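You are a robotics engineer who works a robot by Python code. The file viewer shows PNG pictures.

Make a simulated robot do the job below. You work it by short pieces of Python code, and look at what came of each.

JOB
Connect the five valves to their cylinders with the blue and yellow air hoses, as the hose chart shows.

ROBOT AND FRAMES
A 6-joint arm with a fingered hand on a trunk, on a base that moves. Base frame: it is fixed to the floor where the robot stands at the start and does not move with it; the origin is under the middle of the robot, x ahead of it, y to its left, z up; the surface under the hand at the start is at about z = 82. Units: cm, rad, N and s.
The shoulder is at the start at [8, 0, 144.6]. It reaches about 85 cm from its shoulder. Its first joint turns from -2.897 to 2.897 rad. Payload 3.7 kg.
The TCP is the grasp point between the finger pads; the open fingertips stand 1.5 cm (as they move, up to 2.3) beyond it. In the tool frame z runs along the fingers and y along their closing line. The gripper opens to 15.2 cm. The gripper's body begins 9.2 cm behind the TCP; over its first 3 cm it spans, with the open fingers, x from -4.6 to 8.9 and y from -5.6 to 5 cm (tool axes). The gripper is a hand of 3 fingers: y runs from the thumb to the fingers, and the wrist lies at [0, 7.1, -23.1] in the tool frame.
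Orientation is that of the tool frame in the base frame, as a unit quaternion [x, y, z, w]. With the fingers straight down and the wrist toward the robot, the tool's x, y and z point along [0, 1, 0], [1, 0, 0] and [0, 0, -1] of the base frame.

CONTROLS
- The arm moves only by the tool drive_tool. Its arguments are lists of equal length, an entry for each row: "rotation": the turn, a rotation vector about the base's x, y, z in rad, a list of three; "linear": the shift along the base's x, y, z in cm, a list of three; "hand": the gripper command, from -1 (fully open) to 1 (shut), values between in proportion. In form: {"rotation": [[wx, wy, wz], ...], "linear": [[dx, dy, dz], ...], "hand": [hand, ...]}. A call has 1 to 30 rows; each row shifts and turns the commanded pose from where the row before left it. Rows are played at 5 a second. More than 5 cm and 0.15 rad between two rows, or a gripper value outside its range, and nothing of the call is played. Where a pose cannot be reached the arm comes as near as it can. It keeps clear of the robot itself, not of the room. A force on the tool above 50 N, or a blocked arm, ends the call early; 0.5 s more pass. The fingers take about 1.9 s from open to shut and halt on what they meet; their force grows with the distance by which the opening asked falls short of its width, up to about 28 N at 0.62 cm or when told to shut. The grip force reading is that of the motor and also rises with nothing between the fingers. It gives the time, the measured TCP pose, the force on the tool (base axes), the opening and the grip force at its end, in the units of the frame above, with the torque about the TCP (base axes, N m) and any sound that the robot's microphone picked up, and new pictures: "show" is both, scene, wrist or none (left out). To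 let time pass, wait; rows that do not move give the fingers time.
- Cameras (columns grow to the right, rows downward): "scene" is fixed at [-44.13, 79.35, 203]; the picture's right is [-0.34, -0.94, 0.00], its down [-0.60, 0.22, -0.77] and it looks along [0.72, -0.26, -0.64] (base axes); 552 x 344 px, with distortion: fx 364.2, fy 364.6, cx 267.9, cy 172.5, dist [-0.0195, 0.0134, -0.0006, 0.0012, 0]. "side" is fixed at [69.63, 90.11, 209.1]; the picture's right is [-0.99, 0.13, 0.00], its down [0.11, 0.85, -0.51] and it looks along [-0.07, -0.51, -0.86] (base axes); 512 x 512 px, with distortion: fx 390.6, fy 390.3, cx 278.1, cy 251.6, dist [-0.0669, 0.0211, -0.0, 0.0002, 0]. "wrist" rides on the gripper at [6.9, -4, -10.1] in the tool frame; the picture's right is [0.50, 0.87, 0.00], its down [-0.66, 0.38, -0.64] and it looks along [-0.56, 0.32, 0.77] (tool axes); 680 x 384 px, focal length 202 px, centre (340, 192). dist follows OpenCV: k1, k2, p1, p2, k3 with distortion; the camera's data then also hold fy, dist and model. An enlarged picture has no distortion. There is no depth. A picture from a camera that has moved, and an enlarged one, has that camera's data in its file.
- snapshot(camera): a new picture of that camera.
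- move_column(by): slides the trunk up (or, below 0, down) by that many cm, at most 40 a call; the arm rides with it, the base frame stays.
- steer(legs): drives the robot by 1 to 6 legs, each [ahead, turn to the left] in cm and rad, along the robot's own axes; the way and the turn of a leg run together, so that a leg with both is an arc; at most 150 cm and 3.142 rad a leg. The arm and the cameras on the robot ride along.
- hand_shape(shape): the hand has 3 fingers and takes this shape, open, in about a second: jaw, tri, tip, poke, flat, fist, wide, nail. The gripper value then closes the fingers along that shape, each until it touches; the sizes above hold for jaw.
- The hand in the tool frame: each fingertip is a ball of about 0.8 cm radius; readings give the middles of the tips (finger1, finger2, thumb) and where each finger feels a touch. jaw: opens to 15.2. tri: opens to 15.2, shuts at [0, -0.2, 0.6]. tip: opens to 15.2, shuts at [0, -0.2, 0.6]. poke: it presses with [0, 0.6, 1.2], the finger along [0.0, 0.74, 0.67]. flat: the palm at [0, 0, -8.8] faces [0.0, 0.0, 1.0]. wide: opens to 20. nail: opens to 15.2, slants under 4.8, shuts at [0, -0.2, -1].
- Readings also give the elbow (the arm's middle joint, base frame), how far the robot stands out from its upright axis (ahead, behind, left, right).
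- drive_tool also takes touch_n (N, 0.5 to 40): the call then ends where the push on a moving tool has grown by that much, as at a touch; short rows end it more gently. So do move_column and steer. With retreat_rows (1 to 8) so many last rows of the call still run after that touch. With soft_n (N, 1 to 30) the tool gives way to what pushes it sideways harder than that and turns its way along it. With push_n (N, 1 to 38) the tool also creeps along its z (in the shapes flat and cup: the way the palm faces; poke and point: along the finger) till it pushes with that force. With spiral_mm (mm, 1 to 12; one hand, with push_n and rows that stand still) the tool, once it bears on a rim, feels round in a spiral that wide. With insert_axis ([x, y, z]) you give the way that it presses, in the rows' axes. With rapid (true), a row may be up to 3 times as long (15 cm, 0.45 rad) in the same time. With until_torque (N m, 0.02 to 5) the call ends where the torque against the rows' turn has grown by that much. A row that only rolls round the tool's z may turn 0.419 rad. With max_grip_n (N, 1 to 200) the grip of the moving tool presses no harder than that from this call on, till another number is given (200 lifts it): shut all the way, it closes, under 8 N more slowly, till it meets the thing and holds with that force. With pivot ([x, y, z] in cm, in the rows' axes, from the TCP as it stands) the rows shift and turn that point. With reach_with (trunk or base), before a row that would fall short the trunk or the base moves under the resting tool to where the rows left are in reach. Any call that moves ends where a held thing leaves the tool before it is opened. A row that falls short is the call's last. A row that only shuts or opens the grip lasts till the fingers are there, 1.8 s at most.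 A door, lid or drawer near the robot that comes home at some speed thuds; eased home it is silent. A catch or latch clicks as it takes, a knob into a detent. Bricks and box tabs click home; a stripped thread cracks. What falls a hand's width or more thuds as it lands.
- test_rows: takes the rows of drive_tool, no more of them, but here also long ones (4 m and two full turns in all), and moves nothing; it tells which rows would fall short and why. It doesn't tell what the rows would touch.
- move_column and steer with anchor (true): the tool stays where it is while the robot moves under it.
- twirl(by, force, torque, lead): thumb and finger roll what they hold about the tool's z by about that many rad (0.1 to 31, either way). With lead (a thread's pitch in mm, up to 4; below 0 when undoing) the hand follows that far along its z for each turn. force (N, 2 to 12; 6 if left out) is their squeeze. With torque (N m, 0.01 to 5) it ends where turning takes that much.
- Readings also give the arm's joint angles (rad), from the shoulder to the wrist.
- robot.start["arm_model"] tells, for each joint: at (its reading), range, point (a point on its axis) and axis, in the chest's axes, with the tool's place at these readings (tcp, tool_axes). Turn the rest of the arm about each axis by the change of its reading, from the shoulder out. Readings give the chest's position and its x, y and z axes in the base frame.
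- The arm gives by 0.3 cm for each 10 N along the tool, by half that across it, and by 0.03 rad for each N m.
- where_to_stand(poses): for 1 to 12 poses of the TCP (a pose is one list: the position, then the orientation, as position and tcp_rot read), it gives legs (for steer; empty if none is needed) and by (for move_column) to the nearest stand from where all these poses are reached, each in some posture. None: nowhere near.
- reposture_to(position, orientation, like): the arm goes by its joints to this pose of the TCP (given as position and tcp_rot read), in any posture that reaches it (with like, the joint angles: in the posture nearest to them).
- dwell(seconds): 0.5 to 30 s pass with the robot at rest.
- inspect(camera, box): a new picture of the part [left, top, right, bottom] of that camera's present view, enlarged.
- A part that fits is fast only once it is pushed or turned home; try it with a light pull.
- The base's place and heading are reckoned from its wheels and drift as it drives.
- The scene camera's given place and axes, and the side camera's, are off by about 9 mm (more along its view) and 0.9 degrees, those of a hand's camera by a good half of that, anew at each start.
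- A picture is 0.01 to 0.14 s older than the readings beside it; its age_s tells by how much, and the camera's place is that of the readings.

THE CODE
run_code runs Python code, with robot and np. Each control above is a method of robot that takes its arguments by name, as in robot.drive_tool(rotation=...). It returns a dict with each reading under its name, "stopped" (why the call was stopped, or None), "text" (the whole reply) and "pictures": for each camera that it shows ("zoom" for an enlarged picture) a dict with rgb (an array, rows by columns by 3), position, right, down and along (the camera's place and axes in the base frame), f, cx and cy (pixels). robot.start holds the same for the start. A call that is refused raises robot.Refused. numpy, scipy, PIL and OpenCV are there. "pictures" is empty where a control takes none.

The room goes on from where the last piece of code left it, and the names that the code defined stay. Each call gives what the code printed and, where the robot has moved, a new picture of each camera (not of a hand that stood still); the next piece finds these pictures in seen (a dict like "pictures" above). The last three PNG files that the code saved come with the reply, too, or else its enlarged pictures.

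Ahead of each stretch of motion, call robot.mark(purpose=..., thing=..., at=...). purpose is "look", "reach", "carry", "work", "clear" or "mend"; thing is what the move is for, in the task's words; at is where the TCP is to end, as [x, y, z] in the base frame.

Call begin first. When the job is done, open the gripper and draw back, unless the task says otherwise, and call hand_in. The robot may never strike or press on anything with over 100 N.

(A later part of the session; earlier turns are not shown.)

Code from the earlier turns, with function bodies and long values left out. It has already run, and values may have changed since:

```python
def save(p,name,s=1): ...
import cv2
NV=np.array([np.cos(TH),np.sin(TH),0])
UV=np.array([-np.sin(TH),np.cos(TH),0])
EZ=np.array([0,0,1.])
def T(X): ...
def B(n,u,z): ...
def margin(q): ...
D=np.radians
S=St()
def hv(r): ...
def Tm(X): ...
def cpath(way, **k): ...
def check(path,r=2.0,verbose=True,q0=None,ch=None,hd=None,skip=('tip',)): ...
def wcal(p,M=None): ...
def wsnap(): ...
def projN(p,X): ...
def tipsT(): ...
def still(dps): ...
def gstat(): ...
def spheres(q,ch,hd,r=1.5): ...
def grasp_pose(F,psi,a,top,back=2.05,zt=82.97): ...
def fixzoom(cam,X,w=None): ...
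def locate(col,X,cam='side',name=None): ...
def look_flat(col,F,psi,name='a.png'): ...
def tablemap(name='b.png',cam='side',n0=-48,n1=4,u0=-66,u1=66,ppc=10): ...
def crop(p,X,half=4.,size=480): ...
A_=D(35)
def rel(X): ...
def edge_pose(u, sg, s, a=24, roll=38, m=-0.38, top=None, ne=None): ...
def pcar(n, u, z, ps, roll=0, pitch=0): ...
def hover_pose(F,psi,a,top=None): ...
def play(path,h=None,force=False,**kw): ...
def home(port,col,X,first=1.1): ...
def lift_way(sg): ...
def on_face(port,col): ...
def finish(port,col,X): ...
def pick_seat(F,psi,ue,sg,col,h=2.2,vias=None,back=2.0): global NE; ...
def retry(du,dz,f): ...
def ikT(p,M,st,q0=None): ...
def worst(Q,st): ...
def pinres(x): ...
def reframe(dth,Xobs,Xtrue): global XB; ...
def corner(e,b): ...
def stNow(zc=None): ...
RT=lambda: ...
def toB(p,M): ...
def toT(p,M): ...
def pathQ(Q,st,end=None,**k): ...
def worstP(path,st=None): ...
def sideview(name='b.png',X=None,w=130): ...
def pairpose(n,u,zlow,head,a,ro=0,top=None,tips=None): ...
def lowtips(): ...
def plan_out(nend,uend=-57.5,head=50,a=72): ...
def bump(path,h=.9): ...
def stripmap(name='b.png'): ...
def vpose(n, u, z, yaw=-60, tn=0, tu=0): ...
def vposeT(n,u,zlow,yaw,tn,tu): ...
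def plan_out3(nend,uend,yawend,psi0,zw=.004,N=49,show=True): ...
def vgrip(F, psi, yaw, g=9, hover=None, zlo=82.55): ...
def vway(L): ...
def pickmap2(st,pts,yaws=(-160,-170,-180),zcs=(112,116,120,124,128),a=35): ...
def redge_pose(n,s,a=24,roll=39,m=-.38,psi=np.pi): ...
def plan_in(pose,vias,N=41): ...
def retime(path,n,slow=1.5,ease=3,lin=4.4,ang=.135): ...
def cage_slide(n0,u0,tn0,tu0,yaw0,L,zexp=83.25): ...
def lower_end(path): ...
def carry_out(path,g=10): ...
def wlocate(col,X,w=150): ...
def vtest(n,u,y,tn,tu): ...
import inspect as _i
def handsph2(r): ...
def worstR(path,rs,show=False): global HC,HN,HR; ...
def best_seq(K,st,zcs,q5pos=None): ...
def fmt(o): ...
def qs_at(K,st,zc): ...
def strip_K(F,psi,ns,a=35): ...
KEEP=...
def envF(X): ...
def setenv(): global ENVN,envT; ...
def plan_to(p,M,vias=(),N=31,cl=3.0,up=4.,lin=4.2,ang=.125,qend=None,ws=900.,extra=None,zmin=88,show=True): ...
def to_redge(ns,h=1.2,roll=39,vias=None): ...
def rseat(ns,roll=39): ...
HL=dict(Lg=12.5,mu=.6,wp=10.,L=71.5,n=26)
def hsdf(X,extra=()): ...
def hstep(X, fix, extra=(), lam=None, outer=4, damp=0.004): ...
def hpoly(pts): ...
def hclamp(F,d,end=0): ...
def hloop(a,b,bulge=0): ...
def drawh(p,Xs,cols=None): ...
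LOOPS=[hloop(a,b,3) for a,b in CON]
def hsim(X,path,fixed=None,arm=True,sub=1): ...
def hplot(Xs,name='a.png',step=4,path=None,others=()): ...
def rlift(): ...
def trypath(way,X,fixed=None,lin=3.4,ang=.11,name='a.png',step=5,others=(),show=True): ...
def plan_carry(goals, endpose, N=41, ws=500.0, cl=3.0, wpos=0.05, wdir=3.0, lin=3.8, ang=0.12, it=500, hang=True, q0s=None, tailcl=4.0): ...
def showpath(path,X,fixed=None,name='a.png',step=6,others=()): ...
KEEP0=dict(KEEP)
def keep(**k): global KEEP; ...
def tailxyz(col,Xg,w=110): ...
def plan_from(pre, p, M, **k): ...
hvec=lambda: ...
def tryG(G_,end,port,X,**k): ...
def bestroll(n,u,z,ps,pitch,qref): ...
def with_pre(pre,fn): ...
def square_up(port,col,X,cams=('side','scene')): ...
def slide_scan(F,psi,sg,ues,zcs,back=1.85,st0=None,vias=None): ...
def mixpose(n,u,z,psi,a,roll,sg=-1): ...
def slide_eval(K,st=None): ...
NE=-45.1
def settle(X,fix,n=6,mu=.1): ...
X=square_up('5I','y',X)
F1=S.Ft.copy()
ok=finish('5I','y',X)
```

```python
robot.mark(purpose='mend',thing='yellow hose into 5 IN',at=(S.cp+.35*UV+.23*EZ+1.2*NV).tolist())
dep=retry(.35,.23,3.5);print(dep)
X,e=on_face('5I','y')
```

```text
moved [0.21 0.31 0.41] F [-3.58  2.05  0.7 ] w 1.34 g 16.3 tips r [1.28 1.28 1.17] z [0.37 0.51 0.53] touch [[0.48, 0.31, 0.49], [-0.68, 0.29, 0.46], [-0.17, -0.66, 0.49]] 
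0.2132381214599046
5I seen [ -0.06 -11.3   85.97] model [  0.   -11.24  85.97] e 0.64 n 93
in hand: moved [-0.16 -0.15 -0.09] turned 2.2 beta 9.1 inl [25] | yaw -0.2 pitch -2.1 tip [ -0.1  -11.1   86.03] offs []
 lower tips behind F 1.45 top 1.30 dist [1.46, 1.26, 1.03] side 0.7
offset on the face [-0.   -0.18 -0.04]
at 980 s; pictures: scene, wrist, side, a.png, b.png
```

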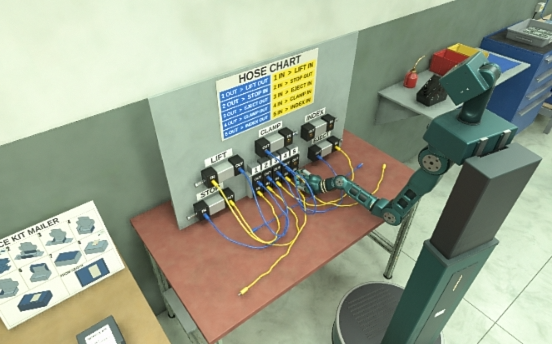

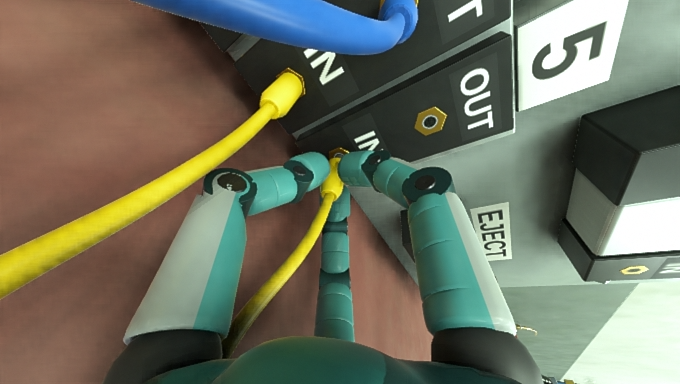

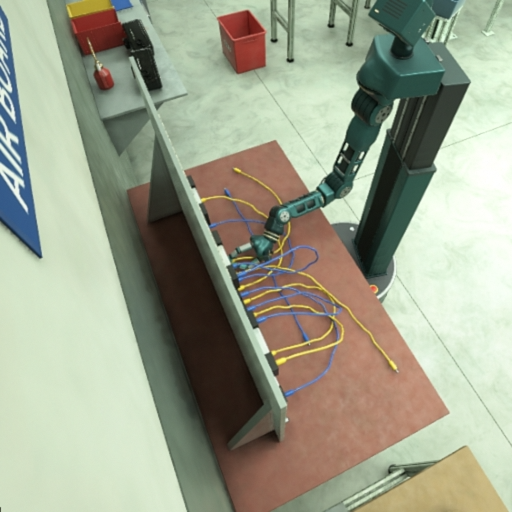

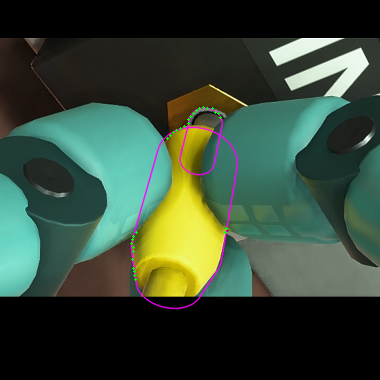

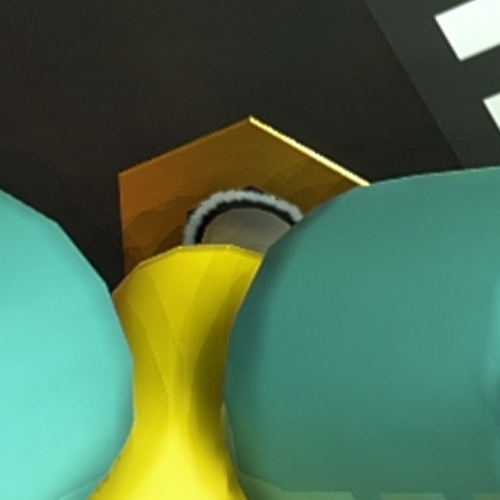

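```python
robot.mark(purpose='work',thing='yellow hose into 5 IN',at=(S.cp+1.15*NV).tolist())
play(still([.07*UV+.02*EZ+.1*NV]));gstat()
ok=home('5I','y',X,first=.8);print(ok)
```

```text
F [-3.89  1.31  0.7 ] w 1.35 g 16.0 tips r [1.28 1.28 1.17] z [0.37 0.51 0.53] touch [[0.63, 0.26, 0.54], [-0.64, 0.31, 0.44], [-0.12, -0.64, 0.45]] 
 push 0.80 moved 0.47 [-11.7   0.2   1.3] None
HEARD snap
 push 1.10 moved 0.86 [-9.5 -1.3  0.9] snap
F [-9.5  -1.27  0.9 ] w 1.48 g 24.5 tips r [1.13 1.28 1.18] z [0.35 0.51 0.44] touch [[0.63, 0.35, 0.36], [-0.66, 0.34, 0.38], [-0.05, -0.67, 0.41]] 
pull [ 7.9  0.5 -1.4] moved -0.08
F [0.07 0.6  0.  ] w 2.84 g 0.1 tips r [2.13 2.17 2.13] z [0.57 0.59 0.6 ] touch None 
gap 0.29 yaw -2.1 pitch -0.3 inl [77]
16 seated
True
at 986 s; pictures: scene, wrist, side, a.png, c.png
```

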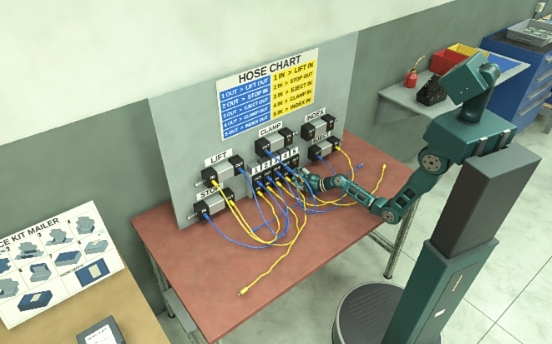

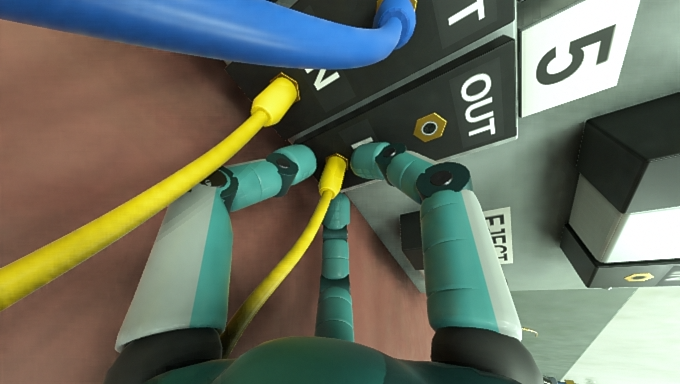

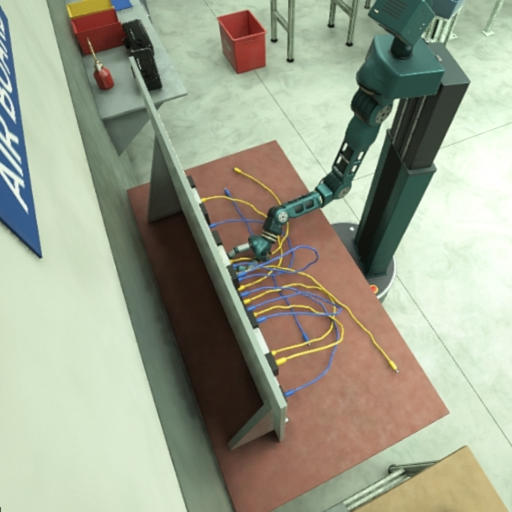

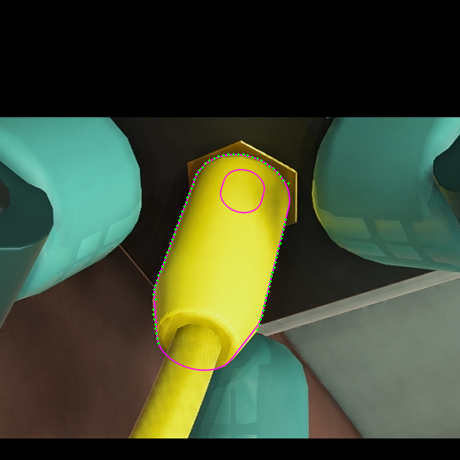

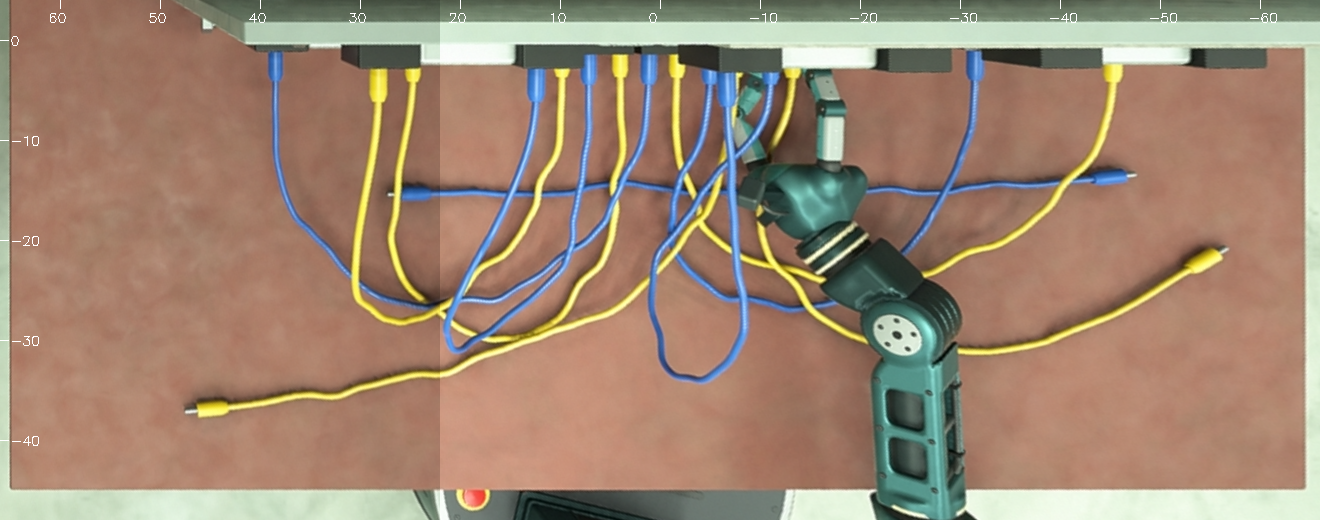

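```python
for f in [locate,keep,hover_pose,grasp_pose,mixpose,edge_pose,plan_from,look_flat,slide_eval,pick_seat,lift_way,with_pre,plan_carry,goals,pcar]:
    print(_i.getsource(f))
print(A_)
```

```text
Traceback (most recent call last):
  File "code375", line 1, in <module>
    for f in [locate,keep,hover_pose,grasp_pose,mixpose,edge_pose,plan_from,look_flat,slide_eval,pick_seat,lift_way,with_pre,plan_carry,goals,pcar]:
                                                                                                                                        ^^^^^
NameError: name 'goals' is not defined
at 986 s; pictures: none, as the robot has not moved
```

```python
print(KEEP0);print(KEEP)
Fb,psib,im1=locate('b',B(-13.5,-46.3,82.7))
Fy,psiy,im2=locate('y',B(-21.3,-55.8,82.7))
save(np.hstack([np.array(im1),np.array(im2)]),'a.png')
```

```text
{'blocks': ([0, -48, 82], [4.6, 48, 111]), 'loopR': ([-27, -41, 70], [0, 0, 86.5]), 'portR': ([-12, -41, 70], [0, 0, 90.5]), 'loopL': ([-32, -4, 70], [0, 40, 91]), 'lift': ([-21, 16, 70], [0, 37, 105]), 'valv': ([-15, -1, 70], [0, 16, 94])}
{'blocks': ([0, -48, 82], [4.6, 48, 111]), 'loopR': ([-27, -41, 70], [0, 0, 83]), 'portR': ([-12, -41, 70], [0, -24, 90.5]), 'loopL': ([-32, 1, 70], [0, 40, 92]), 'lift': ([-21, 16, 70], [0, 37, 105]), 'valv': ([-15, 2, 70], [0, 16, 94]), 'clo': ([-20, 4, 70], [0, 10, 107]), 'clo2': ([-31, 1, 70], [0, 14, 99])}
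side F [-13.44 -45.84] yaw -82.8 e 0.45
side F [-21.26 -55.14] yaw -58.6 e 0.41
at 986 s; pictures: a.png
```

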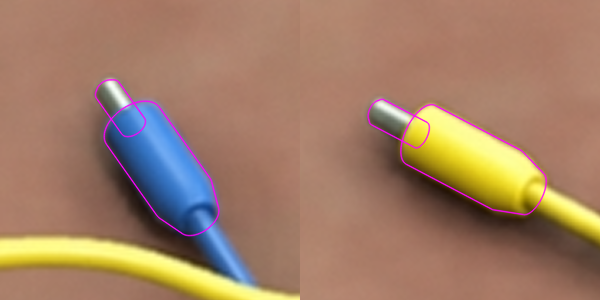

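```python
print(HL,len(LOOPS))
def hoseclear(p,M,Xs,r=1.6,q=None):
    q=ikT(*toT(p,M),stNow(),q);C,Rr,N=spheres(q,S.ch,S.hd,r);C=Tm(C);Rr=np.array(Rr);out=[]
    for X in Xs:
        Xd=np.c_[[np.interp(np.linspace(0,len(X)-1,150),np.arange(len(X)),X[:,i]) for i in range(3)]].T
        dd=np.linalg.norm(Xd[:,None]-C[None],axis=2)-Rr-.3;i,j=np.unravel_index(dd.argmin(),dd.shape);out.append((round(float(dd.min()),1),N[j],Xd[i].round(0).tolist()))
    return out
pg,Mg=grasp_pose(Fb,psib,A_,30,back=1.85)
for i,o in enumerate(hoseclear(pg,Mg,LOOPS)): print(i,LOOPS[i][0].round(0),LOOPS[i][-1].round(0),o)
q=ikT(*toT(pg,Mg),stNow());print(q,margin(q),worst(q,stNow()))
```

```text
{'Lg': 14.5, 'mu': 0.4, 'wp': 10.0, 'L': 72.5, 'n': 26} 6
0 [ 0. 11. 92.] [ -0.  21. 105.] (36.4, 'wrist', [-13.0, 10.0, 87.0])
1 [ 0. 11. 86.] [ -0.  34. 105.] (39.1, 'wrist', [-11.0, 12.0, 84.0])
2 [ 0.  6. 92.] [-0. 40. 89.] (32.4, 'wrist', [-11.0, 6.0, 90.0])
3 [ 0.  6. 86.] [-0. 27. 89.] (31.9, 'fore', [-19.0, 6.0, 83.0])
4 [ 0.  0. 92.] [ -0. -27.  89.] (3.8, 'palm', [-13.0, -26.0, 87.0])
5 [ 0.  0. 86.] [ -0. -40.  89.] (0.1, 'finger', [-11.0, -38.0, 87.0])
[-0.07  0.26  1.61 -0.29 -1.12  2.04] 0.8826263115254118 (-3.37, 0, 'finger/portR')
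at 986 s; pictures: none, as the robot has not moved
```

```python
def Bm(X): return np.array([B(*x) for x in X])
def overlay(cam,Xc,half,Xs,w=None,size=640,cols=((255,0,255),(255,0,0),(0,255,255),(0,255,0))):
    p=fixzoom(cam,Xc,w);im=crop(p,Xc,half,size);c=projN(p,np.array([Xc]))[0];ppc=p['f']/((Xc-p['position'])@p['along']);s=size/(2*half*ppc);im=np.ascontiguousarray(im)
    for X,cl_ in zip(Xs,cols*4):
        uv=(projN(p,Bm(X))-c)*s+size/2
        for a_ in uv: cv2.circle(im,(int(a_[0]),int(a_[1])),2,cl_,-1)
    return im
Xc=B(-13,-36,86)
save(np.hstack([overlay('side',Xc,18,LOOPS[4:6],w=130),overlay('scene',Xc,18,LOOPS[4:6],w=140)]),'a.png')
```

```text
at 986 s; pictures: a.png
```

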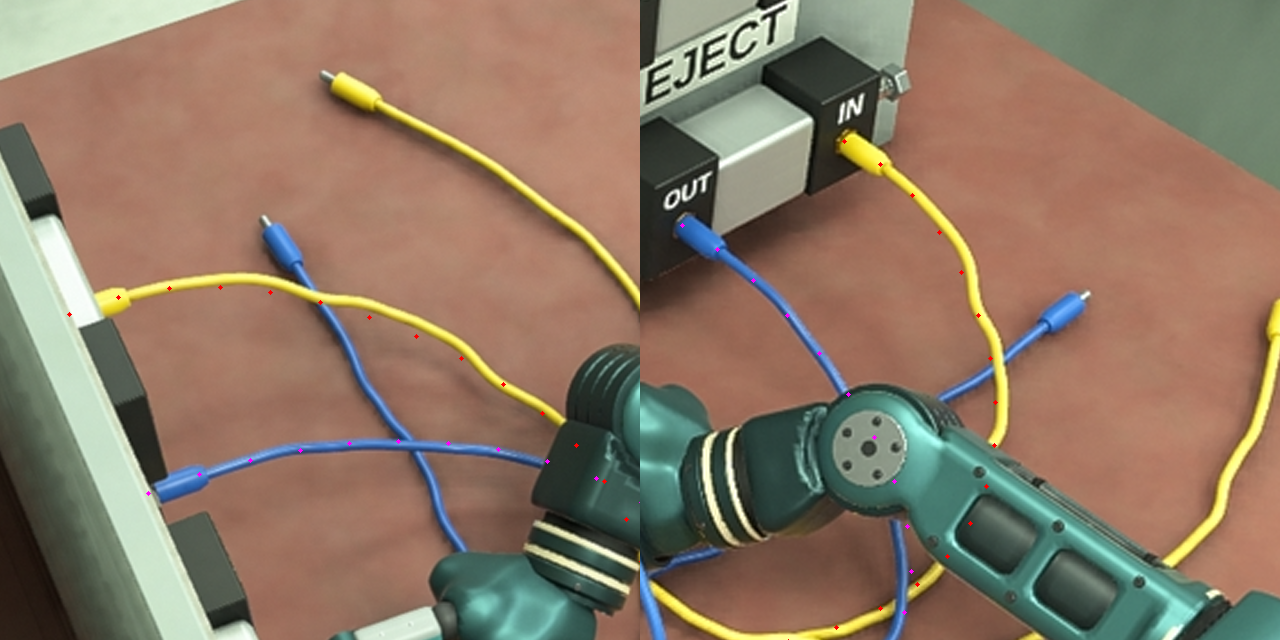

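```python
for a in (35,38,42):
    for dp in (0,5):
        pg,Mg=grasp_pose(Fb,psib+D(dp),D(a),30,back=1.85);print(a,dp,hoseclear(pg,Mg,LOOPS[4:6]))
K_=dict(KEEP);K_['portR']=([-6,-41,70],[0,-24,90.5])
keep(**K_);HC,HR,HN=handsph2(2.0)
S.thing='blue hose'
AB=D(38)
ph,Mh=hover_pose(Fb,psib,AB)
pre=[(S.cp-2.5*NV+2.6*EZ-.2*UV,S.cM),(S.cp-6*NV+5.5*EZ-2.5*UV,S.cM)]
LOOP_CLO=hloop('4O','CLAMP_OUT',6)
path=plan_from(pre,ph,Mh,up=3,cl=3.,zmin=91)
q=S.q
for i,(p,M) in enumerate(zip(*path)):
    q=ikT(*toT(p,M),stNow(),q);print(i,T(p).round(0),q.round(2),[o[:2] for o in hoseclear(p,M,LOOPS[4:6]+[LOOP_CLO],q=q)])
```

```text
35 0 [(3.8, 'palm', [-13.0, -26.0, 87.0]), (0.1, 'finger', [-11.0, -38.0, 87.0])]
35 5 [(4.2, 'palm', [-13.0, -26.0, 86.0]), (-0.2, 'finger', [-12.0, -38.0, 87.0])]
38 0 [(4.3, 'palm', [-12.0, -26.0, 87.0]), (-0.2, 'finger', [-11.0, -38.0, 87.0])]
38 5 [(4.7, 'palm', [-13.0, -26.0, 87.0]), (-0.4, 'finger', [-12.0, -38.0, 87.0])]
42 0 [(5.1, 'palm', [-12.0, -26.0, 87.0]), (-0.5, 'finger', [-11.0, -38.0, 87.0])]
42 5 [(5.5, 'palm', [-13.0, -26.0, 87.0]), (-0.6, 'finger', [-12.0, -38.0, 87.0])]
((1.54, 54, 'finger/portR'), 'margin 0.50 elbow 1.68', 57)  every row is in reach
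((0.65, 0, 'finger/loopR'), 'margin 0.50 elbow 1.57', 20) every row is in reach [[-3.0, -11.0, 87.0], [-7.0, -12.0, 90.0], [-9.0, -19.0, 91.0], [-11.0, -27.0, 90.0], [-13.0, -34.0, 90.0], [-15.0, -40.0, 90.0], [-13.0, -43.0, 88.0]]
0 [ -3. -11.  87.] [-0.38  0.14  1.57  0.67 -0.81  0.52] [(3.0, 'cam'), (3.1, 'palm'), (0.5, 'palm')]
1 [ -4. -11.  88.] [-0.38  0.12  1.63  0.64 -0.84  0.55] [(3.9, 'cam'), (3.5, 'palm'), (0.4, 'finger')]
2 [ -5. -11.  89.] [-0.37  0.08  1.72  0.62 -0.88  0.59] [(5.3, 'cam'), (4.3, 'palm'), (0.3, 'finger')]
3 [ -7. -12.  90.] [-0.36  0.04  1.82  0.61 -0.94  0.62] [(6.1, 'finger'), (5.2, 'finger'), (0.0, 'finger')]
4 [ -8. -14.  91.] [-0.32  0.    1.92  0.6  -1.01  0.65] [(7.3, 'finger'), (6.4, 'palm'), (2.0, 'finger')]
5 [ -9. -16.  91.] [-0.29 -0.01  1.98  0.53 -1.05  0.74] [(5.5, 'finger'), (7.0, 'palm'), (4.3, 'finger')]
6 [ -9. -19.  91.] [-0.27 -0.02  2.01  0.46 -1.09  0.85] [(4.0, 'finger'), (7.3, 'palm'), (6.4, 'finger')]
7 [-10. -22.  91.] [-0.25 -0.02  2.04  0.38 -1.12  0.96] [(3.0, 'tip'), (7.6, 'palm'), (8.6, 'finger')]
8 [-11. -24.  91.] [-0.23 -0.01  2.05  0.3  -1.16  1.07] [(1.4, 'tip'), (7.2, 'finger'), (10.9, 'finger')]
9 [-11. -27.  90.] [-0.21  0.    2.06  0.22 -1.19  1.18] [(0.9, 'tip'), (6.0, 'finger'), (12.3, 'cam')]
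10 [-12. -30.  90.] [-0.2   0.02  2.06  0.15 -1.23  1.28] [(1.0, 'tip'), (5.1, 'finger'), (13.8, 'cam')]
11 [-13. -32.  90.] [-0.18  0.04  2.06  0.08 -1.26  1.38] [(1.3, 'finger'), (3.8, 'tip'), (15.6, 'cam')]
12 [-13. -34.  90.] [-0.16  0.07  2.04  0.02 -1.29  1.48] [(1.5, 'finger'), (2.3, 'tip'), (17.6, 'cam')]
13 [-14. -36.  90.] [-0.14  0.1   2.01 -0.04 -1.32  1.57] [(2.6, 'finger'), (1.7, 'tip'), (19.1, 'palm')]
14 [-14. -38.  90.] [-0.12  0.14  1.98 -0.1  -1.34  1.67] [(4.3, 'finger'), (1.2, 'tip'), (20.3, 'palm')]
15 [-15. -40.  90.] [-0.11  0.19  1.93 -0.15 -1.36  1.77] [(5.9, 'finger'), (1.2, 'tip'), (21.5, 'palm')]
16 [-14. -42.  89.] [-0.09  0.24  1.86 -0.19 -1.36  1.87] [(6.6, 'palm'), (1.1, 'finger'), (22.5, 'palm')]
17 [-14. -43.  89.] [-0.08  0.29  1.78 -0.22 -1.34  1.95] [(6.5, 'palm'), (0.3, 'finger'), (23.2, 'palm')]
18 [-13. -43.  88.] [-0.07  0.31  1.71 -0.23 -1.29  2.01] [(5.6, 'palm'), (-0.7, 'finger'), (23.3, 'palm')]
19 [-13. -43.  87.] [-0.07  0.3   1.68 -0.24 -1.26  2.03] [(5.0, 'palm'), (-0.6, 'finger'), (23.0, 'roll')]
at 986 s; pictures: scene, wrist, side
```

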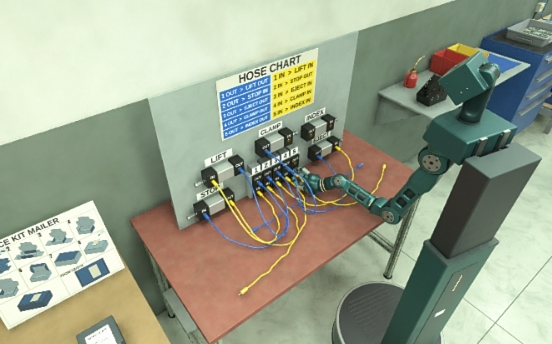

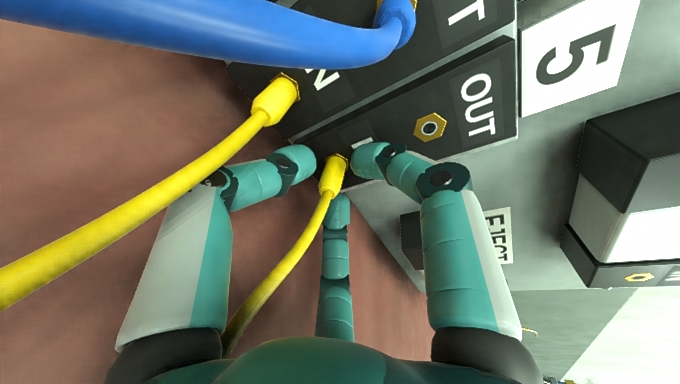

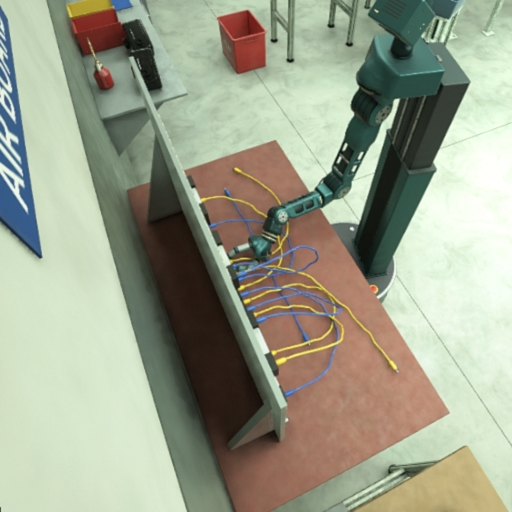

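```python
ph,Mh=hover_pose(Fb,psib,A_)
pre=[(S.cp-2.5*NV+2.3*EZ-.6*UV,S.cM),(S.cp-5.5*NV+5.5*EZ-3.8*UV,S.cM)]
path=plan_from(pre,ph,Mh,up=5,cl=3.,zmin=93)
q=S.q
for i,(p,M) in enumerate(zip(*path)):
    q=ikT(*toT(p,M),stNow(),q)
    if i%2==0: print(i,T(p).round(0),q.round(2),[o[:2] for o in hoseclear(p,M,LOOPS[4:6]+[LOOP_CLO],q=q)])
pg=grasp_pose(Fb,psib,A_,30,back=1.85)
for ue in (-50,-53,-56):
    vias=[mixpose(-15,-48,85.2,-88,35,0),mixpose(-23,-54,85.8,-92,35,0),mixpose(-33,ue-3,85.6,-88,35,3),mixpose(-41.5,ue-2,85.2,-82,35,10),mixpose(-44.5,ue-1,84.2,-84,28,33)]
    print(ue,slide_eval([pg]+vias+[edge_pose(ue,-1,1.9,roll=39,m=-.15)]))
```

```text
((1.52, 53, 'finger/portR'), 'margin 0.47 elbow 1.66', 58)  every row is in reach
((0.59, 0, 'finger/loopR'), 'margin 0.47 elbow 1.57', 20) every row is in reach [[-3.0, -11.0, 87.0], [-6.0, -13.0, 90.0], [-9.0, -20.0, 92.0], [-11.0, -28.0, 92.0], [-13.0, -35.0, 92.0], [-14.0, -40.0, 92.0], [-13.0, -43.0, 88.0]]
0 [ -3. -11.  87.] [-0.37  0.14  1.57  0.67 -0.81  0.52] [(3.0, 'cam'), (3.1, 'palm'), (0.6, 'palm')]
2 [ -5. -12.  89.] [-0.36  0.08  1.72  0.63 -0.89  0.57] [(5.5, 'cam'), (4.3, 'palm'), (0.7, 'finger')]
4 [ -8. -15.  91.] [-0.29  0.01  1.9   0.63 -1.02  0.61] [(6.3, 'finger'), (6.5, 'palm'), (2.9, 'finger')]
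6 [ -9. -20.  92.] [-0.24 -0.01  2.02  0.47 -1.12  0.82] [(3.6, 'finger'), (7.8, 'palm'), (7.5, 'finger')]
8 [-11. -25.  92.] [-0.21  0.    2.08  0.3  -1.2   1.06] [(2.2, 'tip'), (7.5, 'finger'), (12.1, 'finger')]
10 [-12. -30.  92.] [-0.18  0.04  2.09  0.14 -1.26  1.28] [(2.3, 'tip'), (6.0, 'tip'), (14.9, 'cam')]
12 [-13. -35.  92.] [-0.16  0.09  2.06 -0.   -1.32  1.49] [(2.9, 'finger'), (3.6, 'tip'), (18.6, 'palm')]
14 [-14. -39.  92.] [-0.13  0.17  2.   -0.13 -1.37  1.69] [(5.4, 'finger'), (2.7, 'tip'), (20.8, 'palm')]
16 [-14. -42.  91.] [-0.1   0.27  1.86 -0.24 -1.37  1.89] [(7.5, 'palm'), (2.4, 'tip'), (22.8, 'palm')]
18 [-13. -43.  88.] [-0.09  0.3   1.69 -0.29 -1.25  2.03] [(5.0, 'palm'), (-0.7, 'finger'), (22.5, 'roll')]
-50 (np.float64(2.7), np.float64(0.23), np.float64(0.26), np.float64(0.1), np.float64(1.1))
-53 (np.float64(4.7), np.float64(0.16), np.float64(0.32), np.float64(0.09), np.float64(1.1))
-56 (np.float64(5.9), np.float64(0.11), np.float64(0.39), np.float64(0.08), np.float64(1.1))
at 986 s; pictures: scene, wrist, side
```

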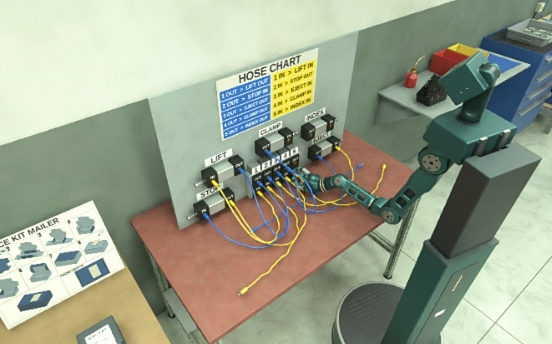

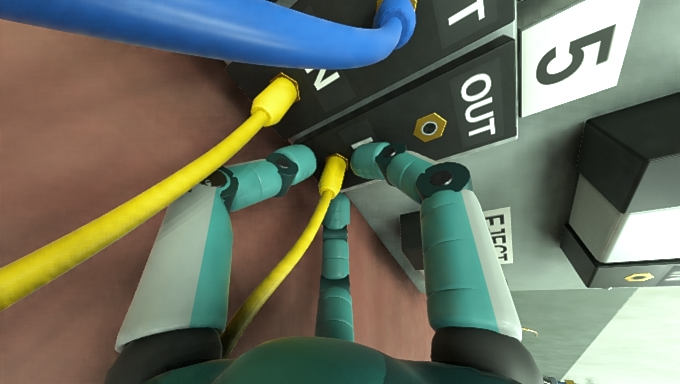

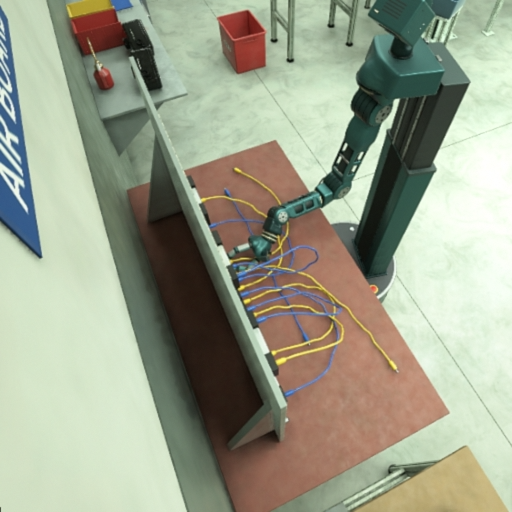

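```python
robot.mark(purpose='reach',thing='blue hose',at=ph.tolist())
n=len(path[0]);r=play(path,[S.h]*7+[hv(1.62)]*(n-7));gstat()
Fw,pw=look_flat('b',Fb,psib)
save(S.wp,'b.png',2)
```

```text
F [0.05 0.19 1.  ] w 1.58 g 0.0 tips r [1.65 1.63 1.6 ] z [0.57 0.64 0.63] touch None 
flat [-13.59 -45.74] yaw -83.9 shift [-0.16  0.1 ] inl 66 e 0.45
at 991 s; pictures: scene, wrist, side, a.png, b.png
```

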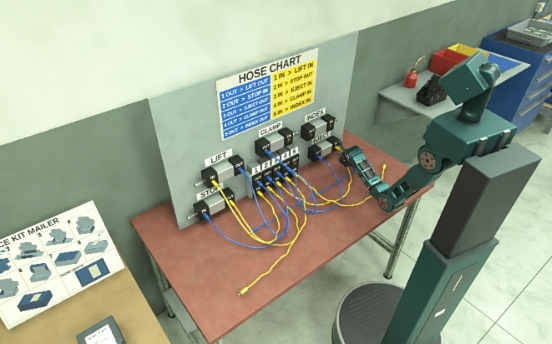

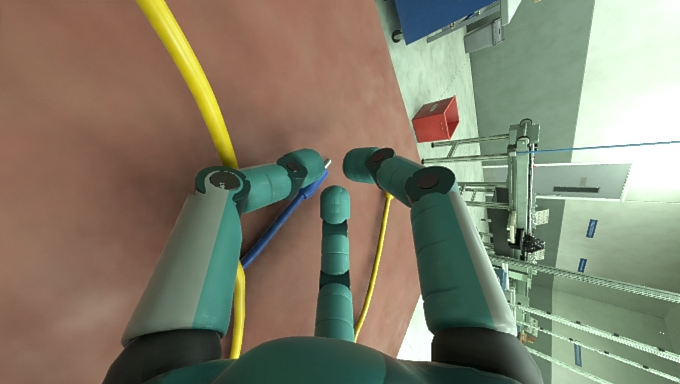

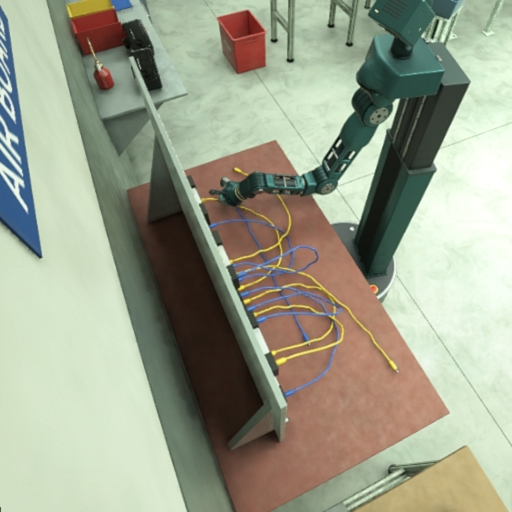

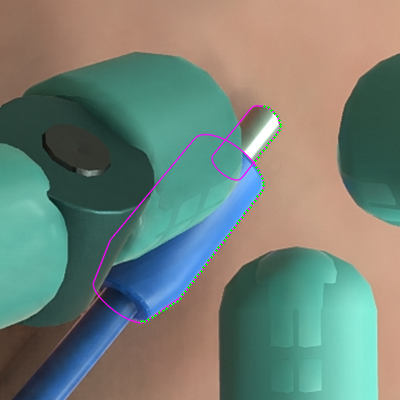

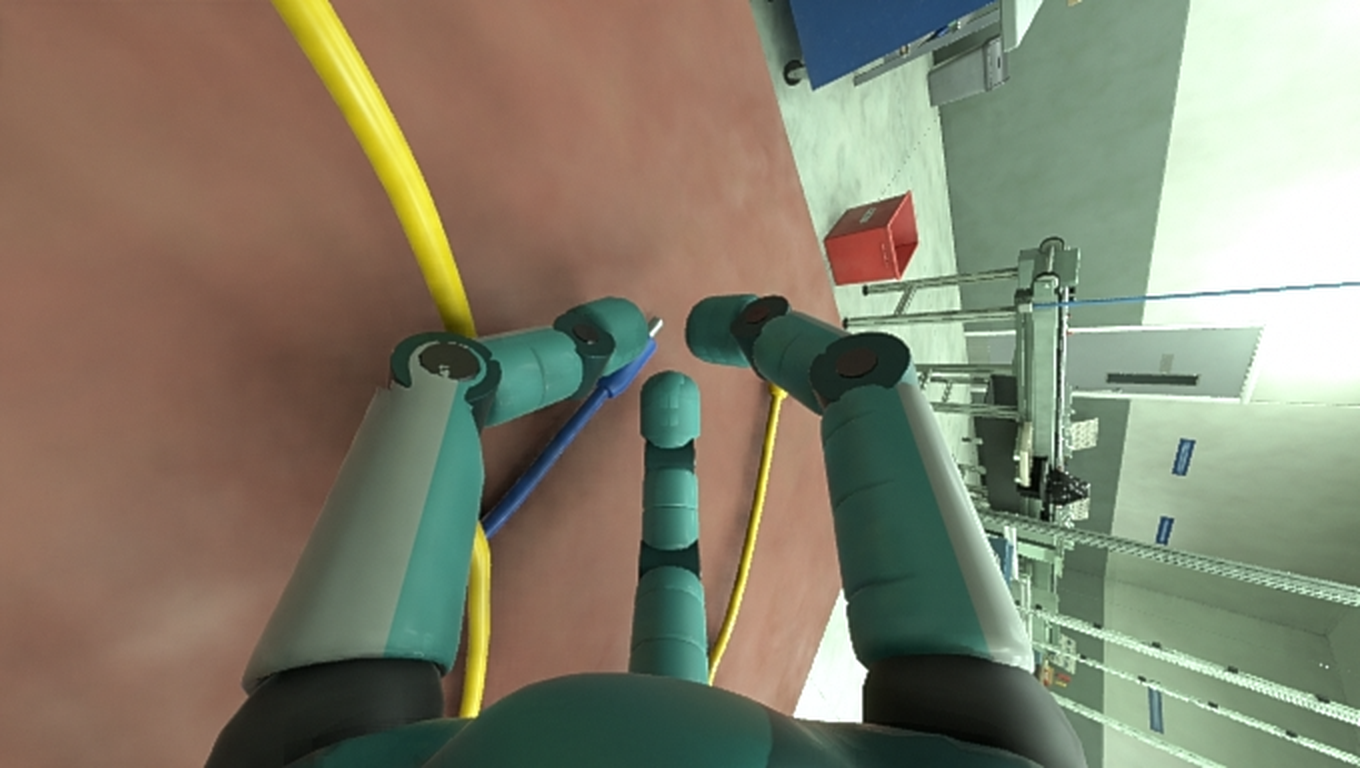

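```python
ue=-52.5
vias=[mixpose(-15,-46.5,85.3,-87,35,0),mixpose(-22.5,-50.5,85.8,-90,35,0),mixpose(-33,ue-1.8,85.6,-88,35,3),mixpose(-41.5,ue-1.8,85.2,-83,35,10),mixpose(-44.5,ue-1,84.2,-84,28,33)]
print(slide_eval([grasp_pose(Fw,pw,A_,30,back=1.85)]+vias+[edge_pose(ue,-1,1.9,roll=39,m=-.15)]),NE)
ok=pick_seat(Fw,pw,ue,-1,'b',vias=vias,back=1.85);print(ok)
tablemap('a.png')
```

```text
(np.float64(4.2), np.float64(0.18), np.float64(0.3), np.float64(0.09), np.float64(1.2)) -45.46041377282995
tips high [83.52 83.55] [1.26 0.06 1.1 ]
pinch: tips z [82.92 82.95] F [ 1.1  -1.25  3.6 ] w 1.43 g 4.7 tips r [0.66 1.4  1.5 ] z [0.3  0.62 0.64] touch [None, [-1.05, 0.06, 0.7], [-0.42, -1.16, 0.66]] 
rows 32 joint margin 0.30 max step 0.12 clear (1.4, 'finger', 'table', 0) end q [ 1.34 -0.54  1.99  1.51 -0.97  0.3 ]
STOP: stopped in row 21: the held thing left the tool; the commanded pose is now the measured one
F [0.59 0.25 0.  ] w 0.91 g 4.1 tips r [0.85 0.92 1.01] z [0.41 0.45 0.53] touch None 
False
at 1000 s; pictures: scene, wrist, side, b.png, a.png
```

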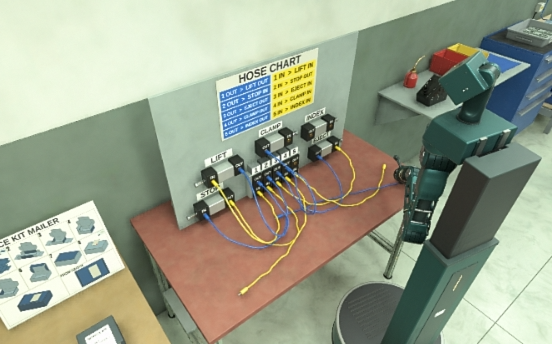

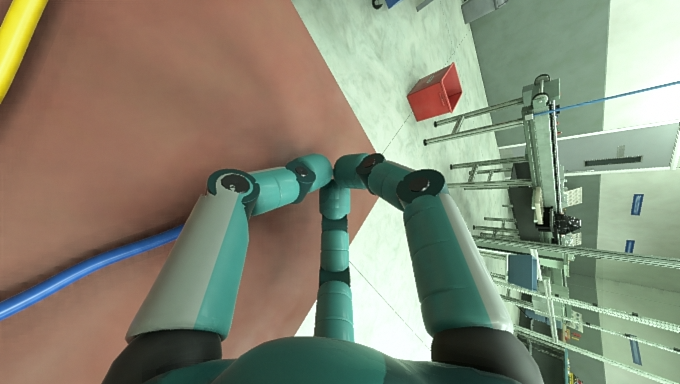

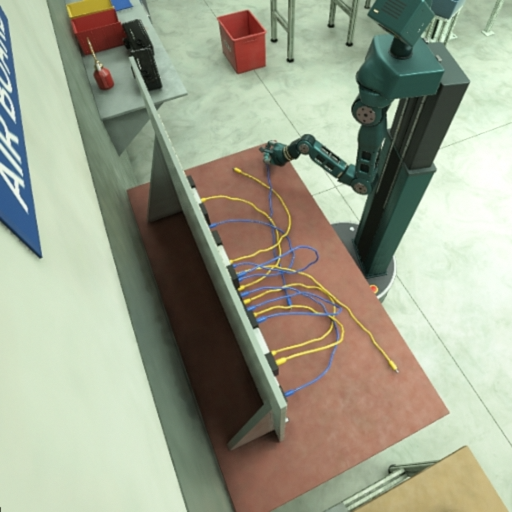

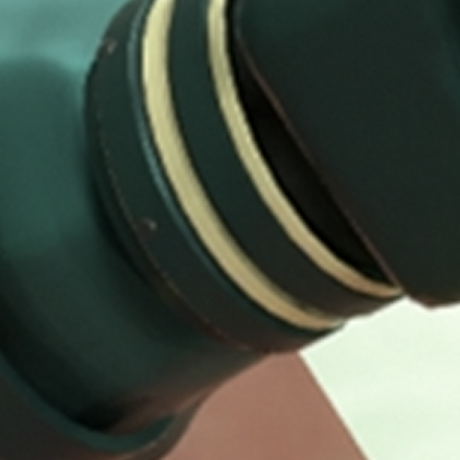

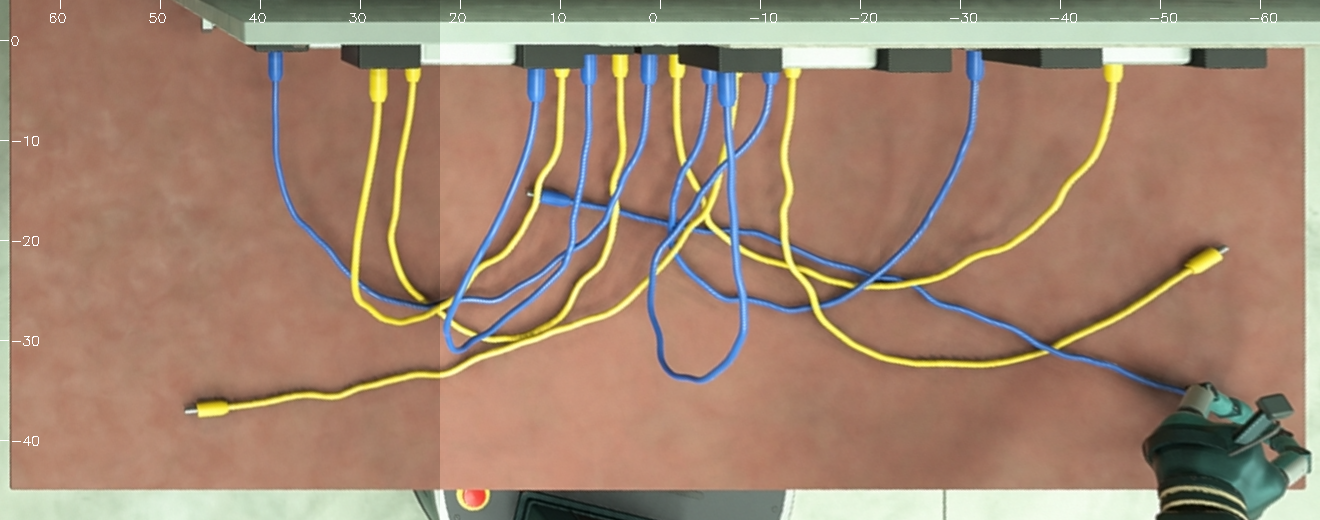

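```python
print(T(S.p),T(S.cp),tipsT())
Xc=B(-37,-55,82.7)
ims=[crop(fixzoom(c,Xc,70),Xc,8,560) for c in('side','scene')]
save(np.hstack(ims),'a.png')
S.wp=wsnap();save(S.wp,'b.png',2)
```

```text
[-37.54 -54.63  86.32] [-37.54 -54.63  86.32] [[-37.47 -55.44  86.79]
 [-38.3  -54.83  85.67]
 [-36.61 -54.7   85.67]]
at 1000 s; pictures: a.png, b.png
```

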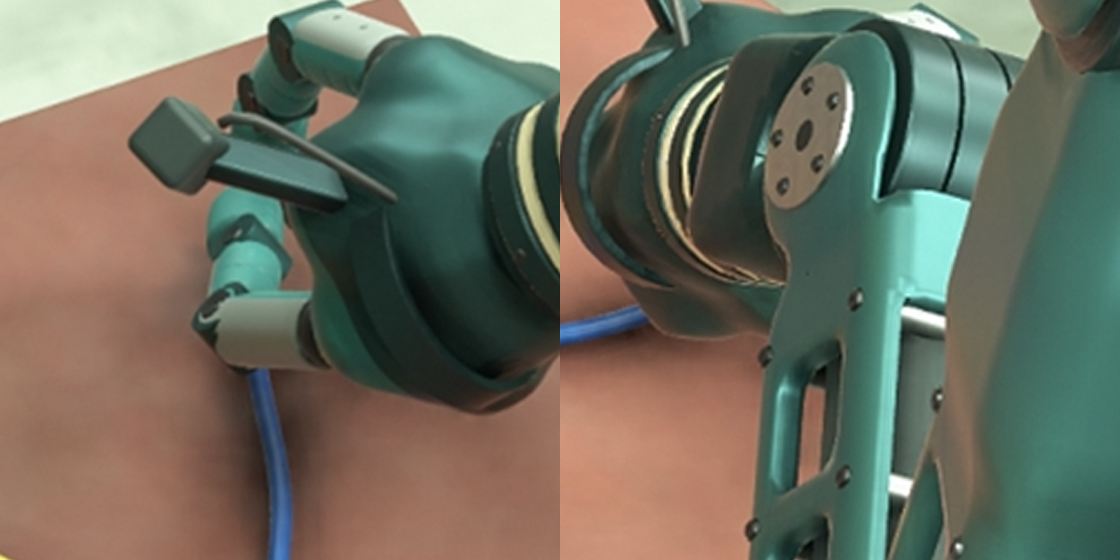

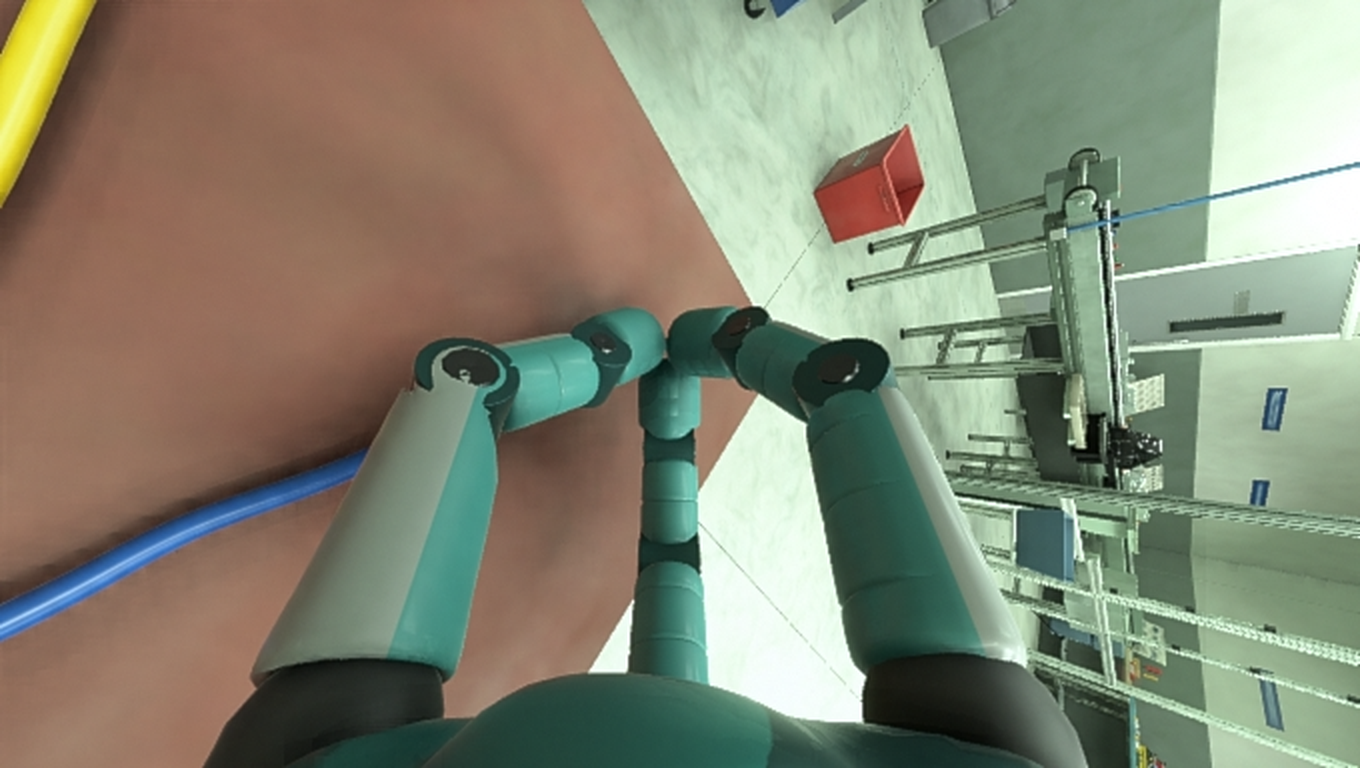

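```python
pc_=wcal(S.wp);rgb=pc_['rgb'].astype(int);m=(rgb[...,2]>rgb[...,0]+40)&(rgb[...,2]>rgb[...,1]+25);m[:,200:]=False;m[:200]=False
pts=[]
for x in range(5,182,12):
    y=np.nonzero(m[:,x])[0]
    if len(y): 
        v=pc_['along']+pc_['right']*(x-pc_['cx'])/pc_['f']+pc_['down']*(y.mean()-pc_['cy'])/pc_['f'];c=pc_['position'];pts.append(T(c+v*(82.55-c[2])/v[2]))
pts=np.array(pts);print(pts.round(2)[:,:2].tolist());d=pts[-1]-pts[-5];print(np.degrees(np.arctan2(d[1],d[0])))
Fg=B(*(pts[-1][:2]+5.0*d[:2]/np.linalg.norm(d[:2])),82.7);print(T(Fg))
for ps in(-100,-108,-114):
    ph,Mh=hover_pose(Fg,D(ps),A_);q=ikT(*toT(ph,Mh),stNow());print(ps,T(ph),q,margin(q),worst(q,stNow()))
```

```text
[[-32.05, -42.36], [-32.12, -42.62], [-32.2, -42.9], [-32.29, -43.19], [-32.37, -43.49], [-32.45, -43.82], [-32.53, -44.17], [-32.63, -44.52], [-32.75, -44.87], [-32.91, -45.21], [-33.09, -45.55], [-33.27, -45.93], [-33.49, -46.3], [-33.68, -46.74], [-33.89, -47.19]]
-115.9500666736798
[-36.08 -51.68  82.7 ]
-100 [-34.82 -49.17  86.66] [ 0.2  -0.14  2.2  -0.3  -1.32  2.02] 0.367016252876454 (3.57, 0, 'finger/table')
-108 [-34.48 -49.37  86.66] [ 0.15 -0.06  2.12 -0.42 -1.38  2.18] 0.4418736245608508 (3.57, 0, 'finger/table')
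-114 [-34.25 -49.55  86.66] [ 0.13 -0.    2.06 -0.5  -1.42  2.28] 0.5054649014768233 (3.57, 0, 'finger/table')
at 1000 s; pictures: none, as the robot has not moved
```

```python
Fg=B(-37.5,-55.3,82.7);pg_=D(-110)
ph,Mh=hover_pose(Fg,pg_,A_);print(T(ph))
path=cpath([(ph,Mh)],lin=1.2,ang=.09,ease=1);o=check(path,1.7)
robot.mark(purpose='mend',thing='blue hose',at=ph.tolist())
r=play(path,hv(1.62));gstat()
S.wp=wsnap();save(S.wp,'b.png',2)
Xc=B(-37,-55,82.7);save(crop(fixzoom('side',Xc,70),Xc,8,560),'c.png')
```

```text
[-35.83 -53.05  86.66]
rows 6 joint margin 0.34 max step 0.17 clear (3.0, 'finger', 'table', 0) end q [ 0.28 -0.03  2.09 -0.35 -1.35  2.09]
F [ 0.33 -0.3   0.2 ] w 1.78 g 0.1 tips r [1.59 1.71 1.66] z [0.66 0.61 0.57] touch None
at 1002 s; pictures: scene, wrist, side, b.png, c.png
```

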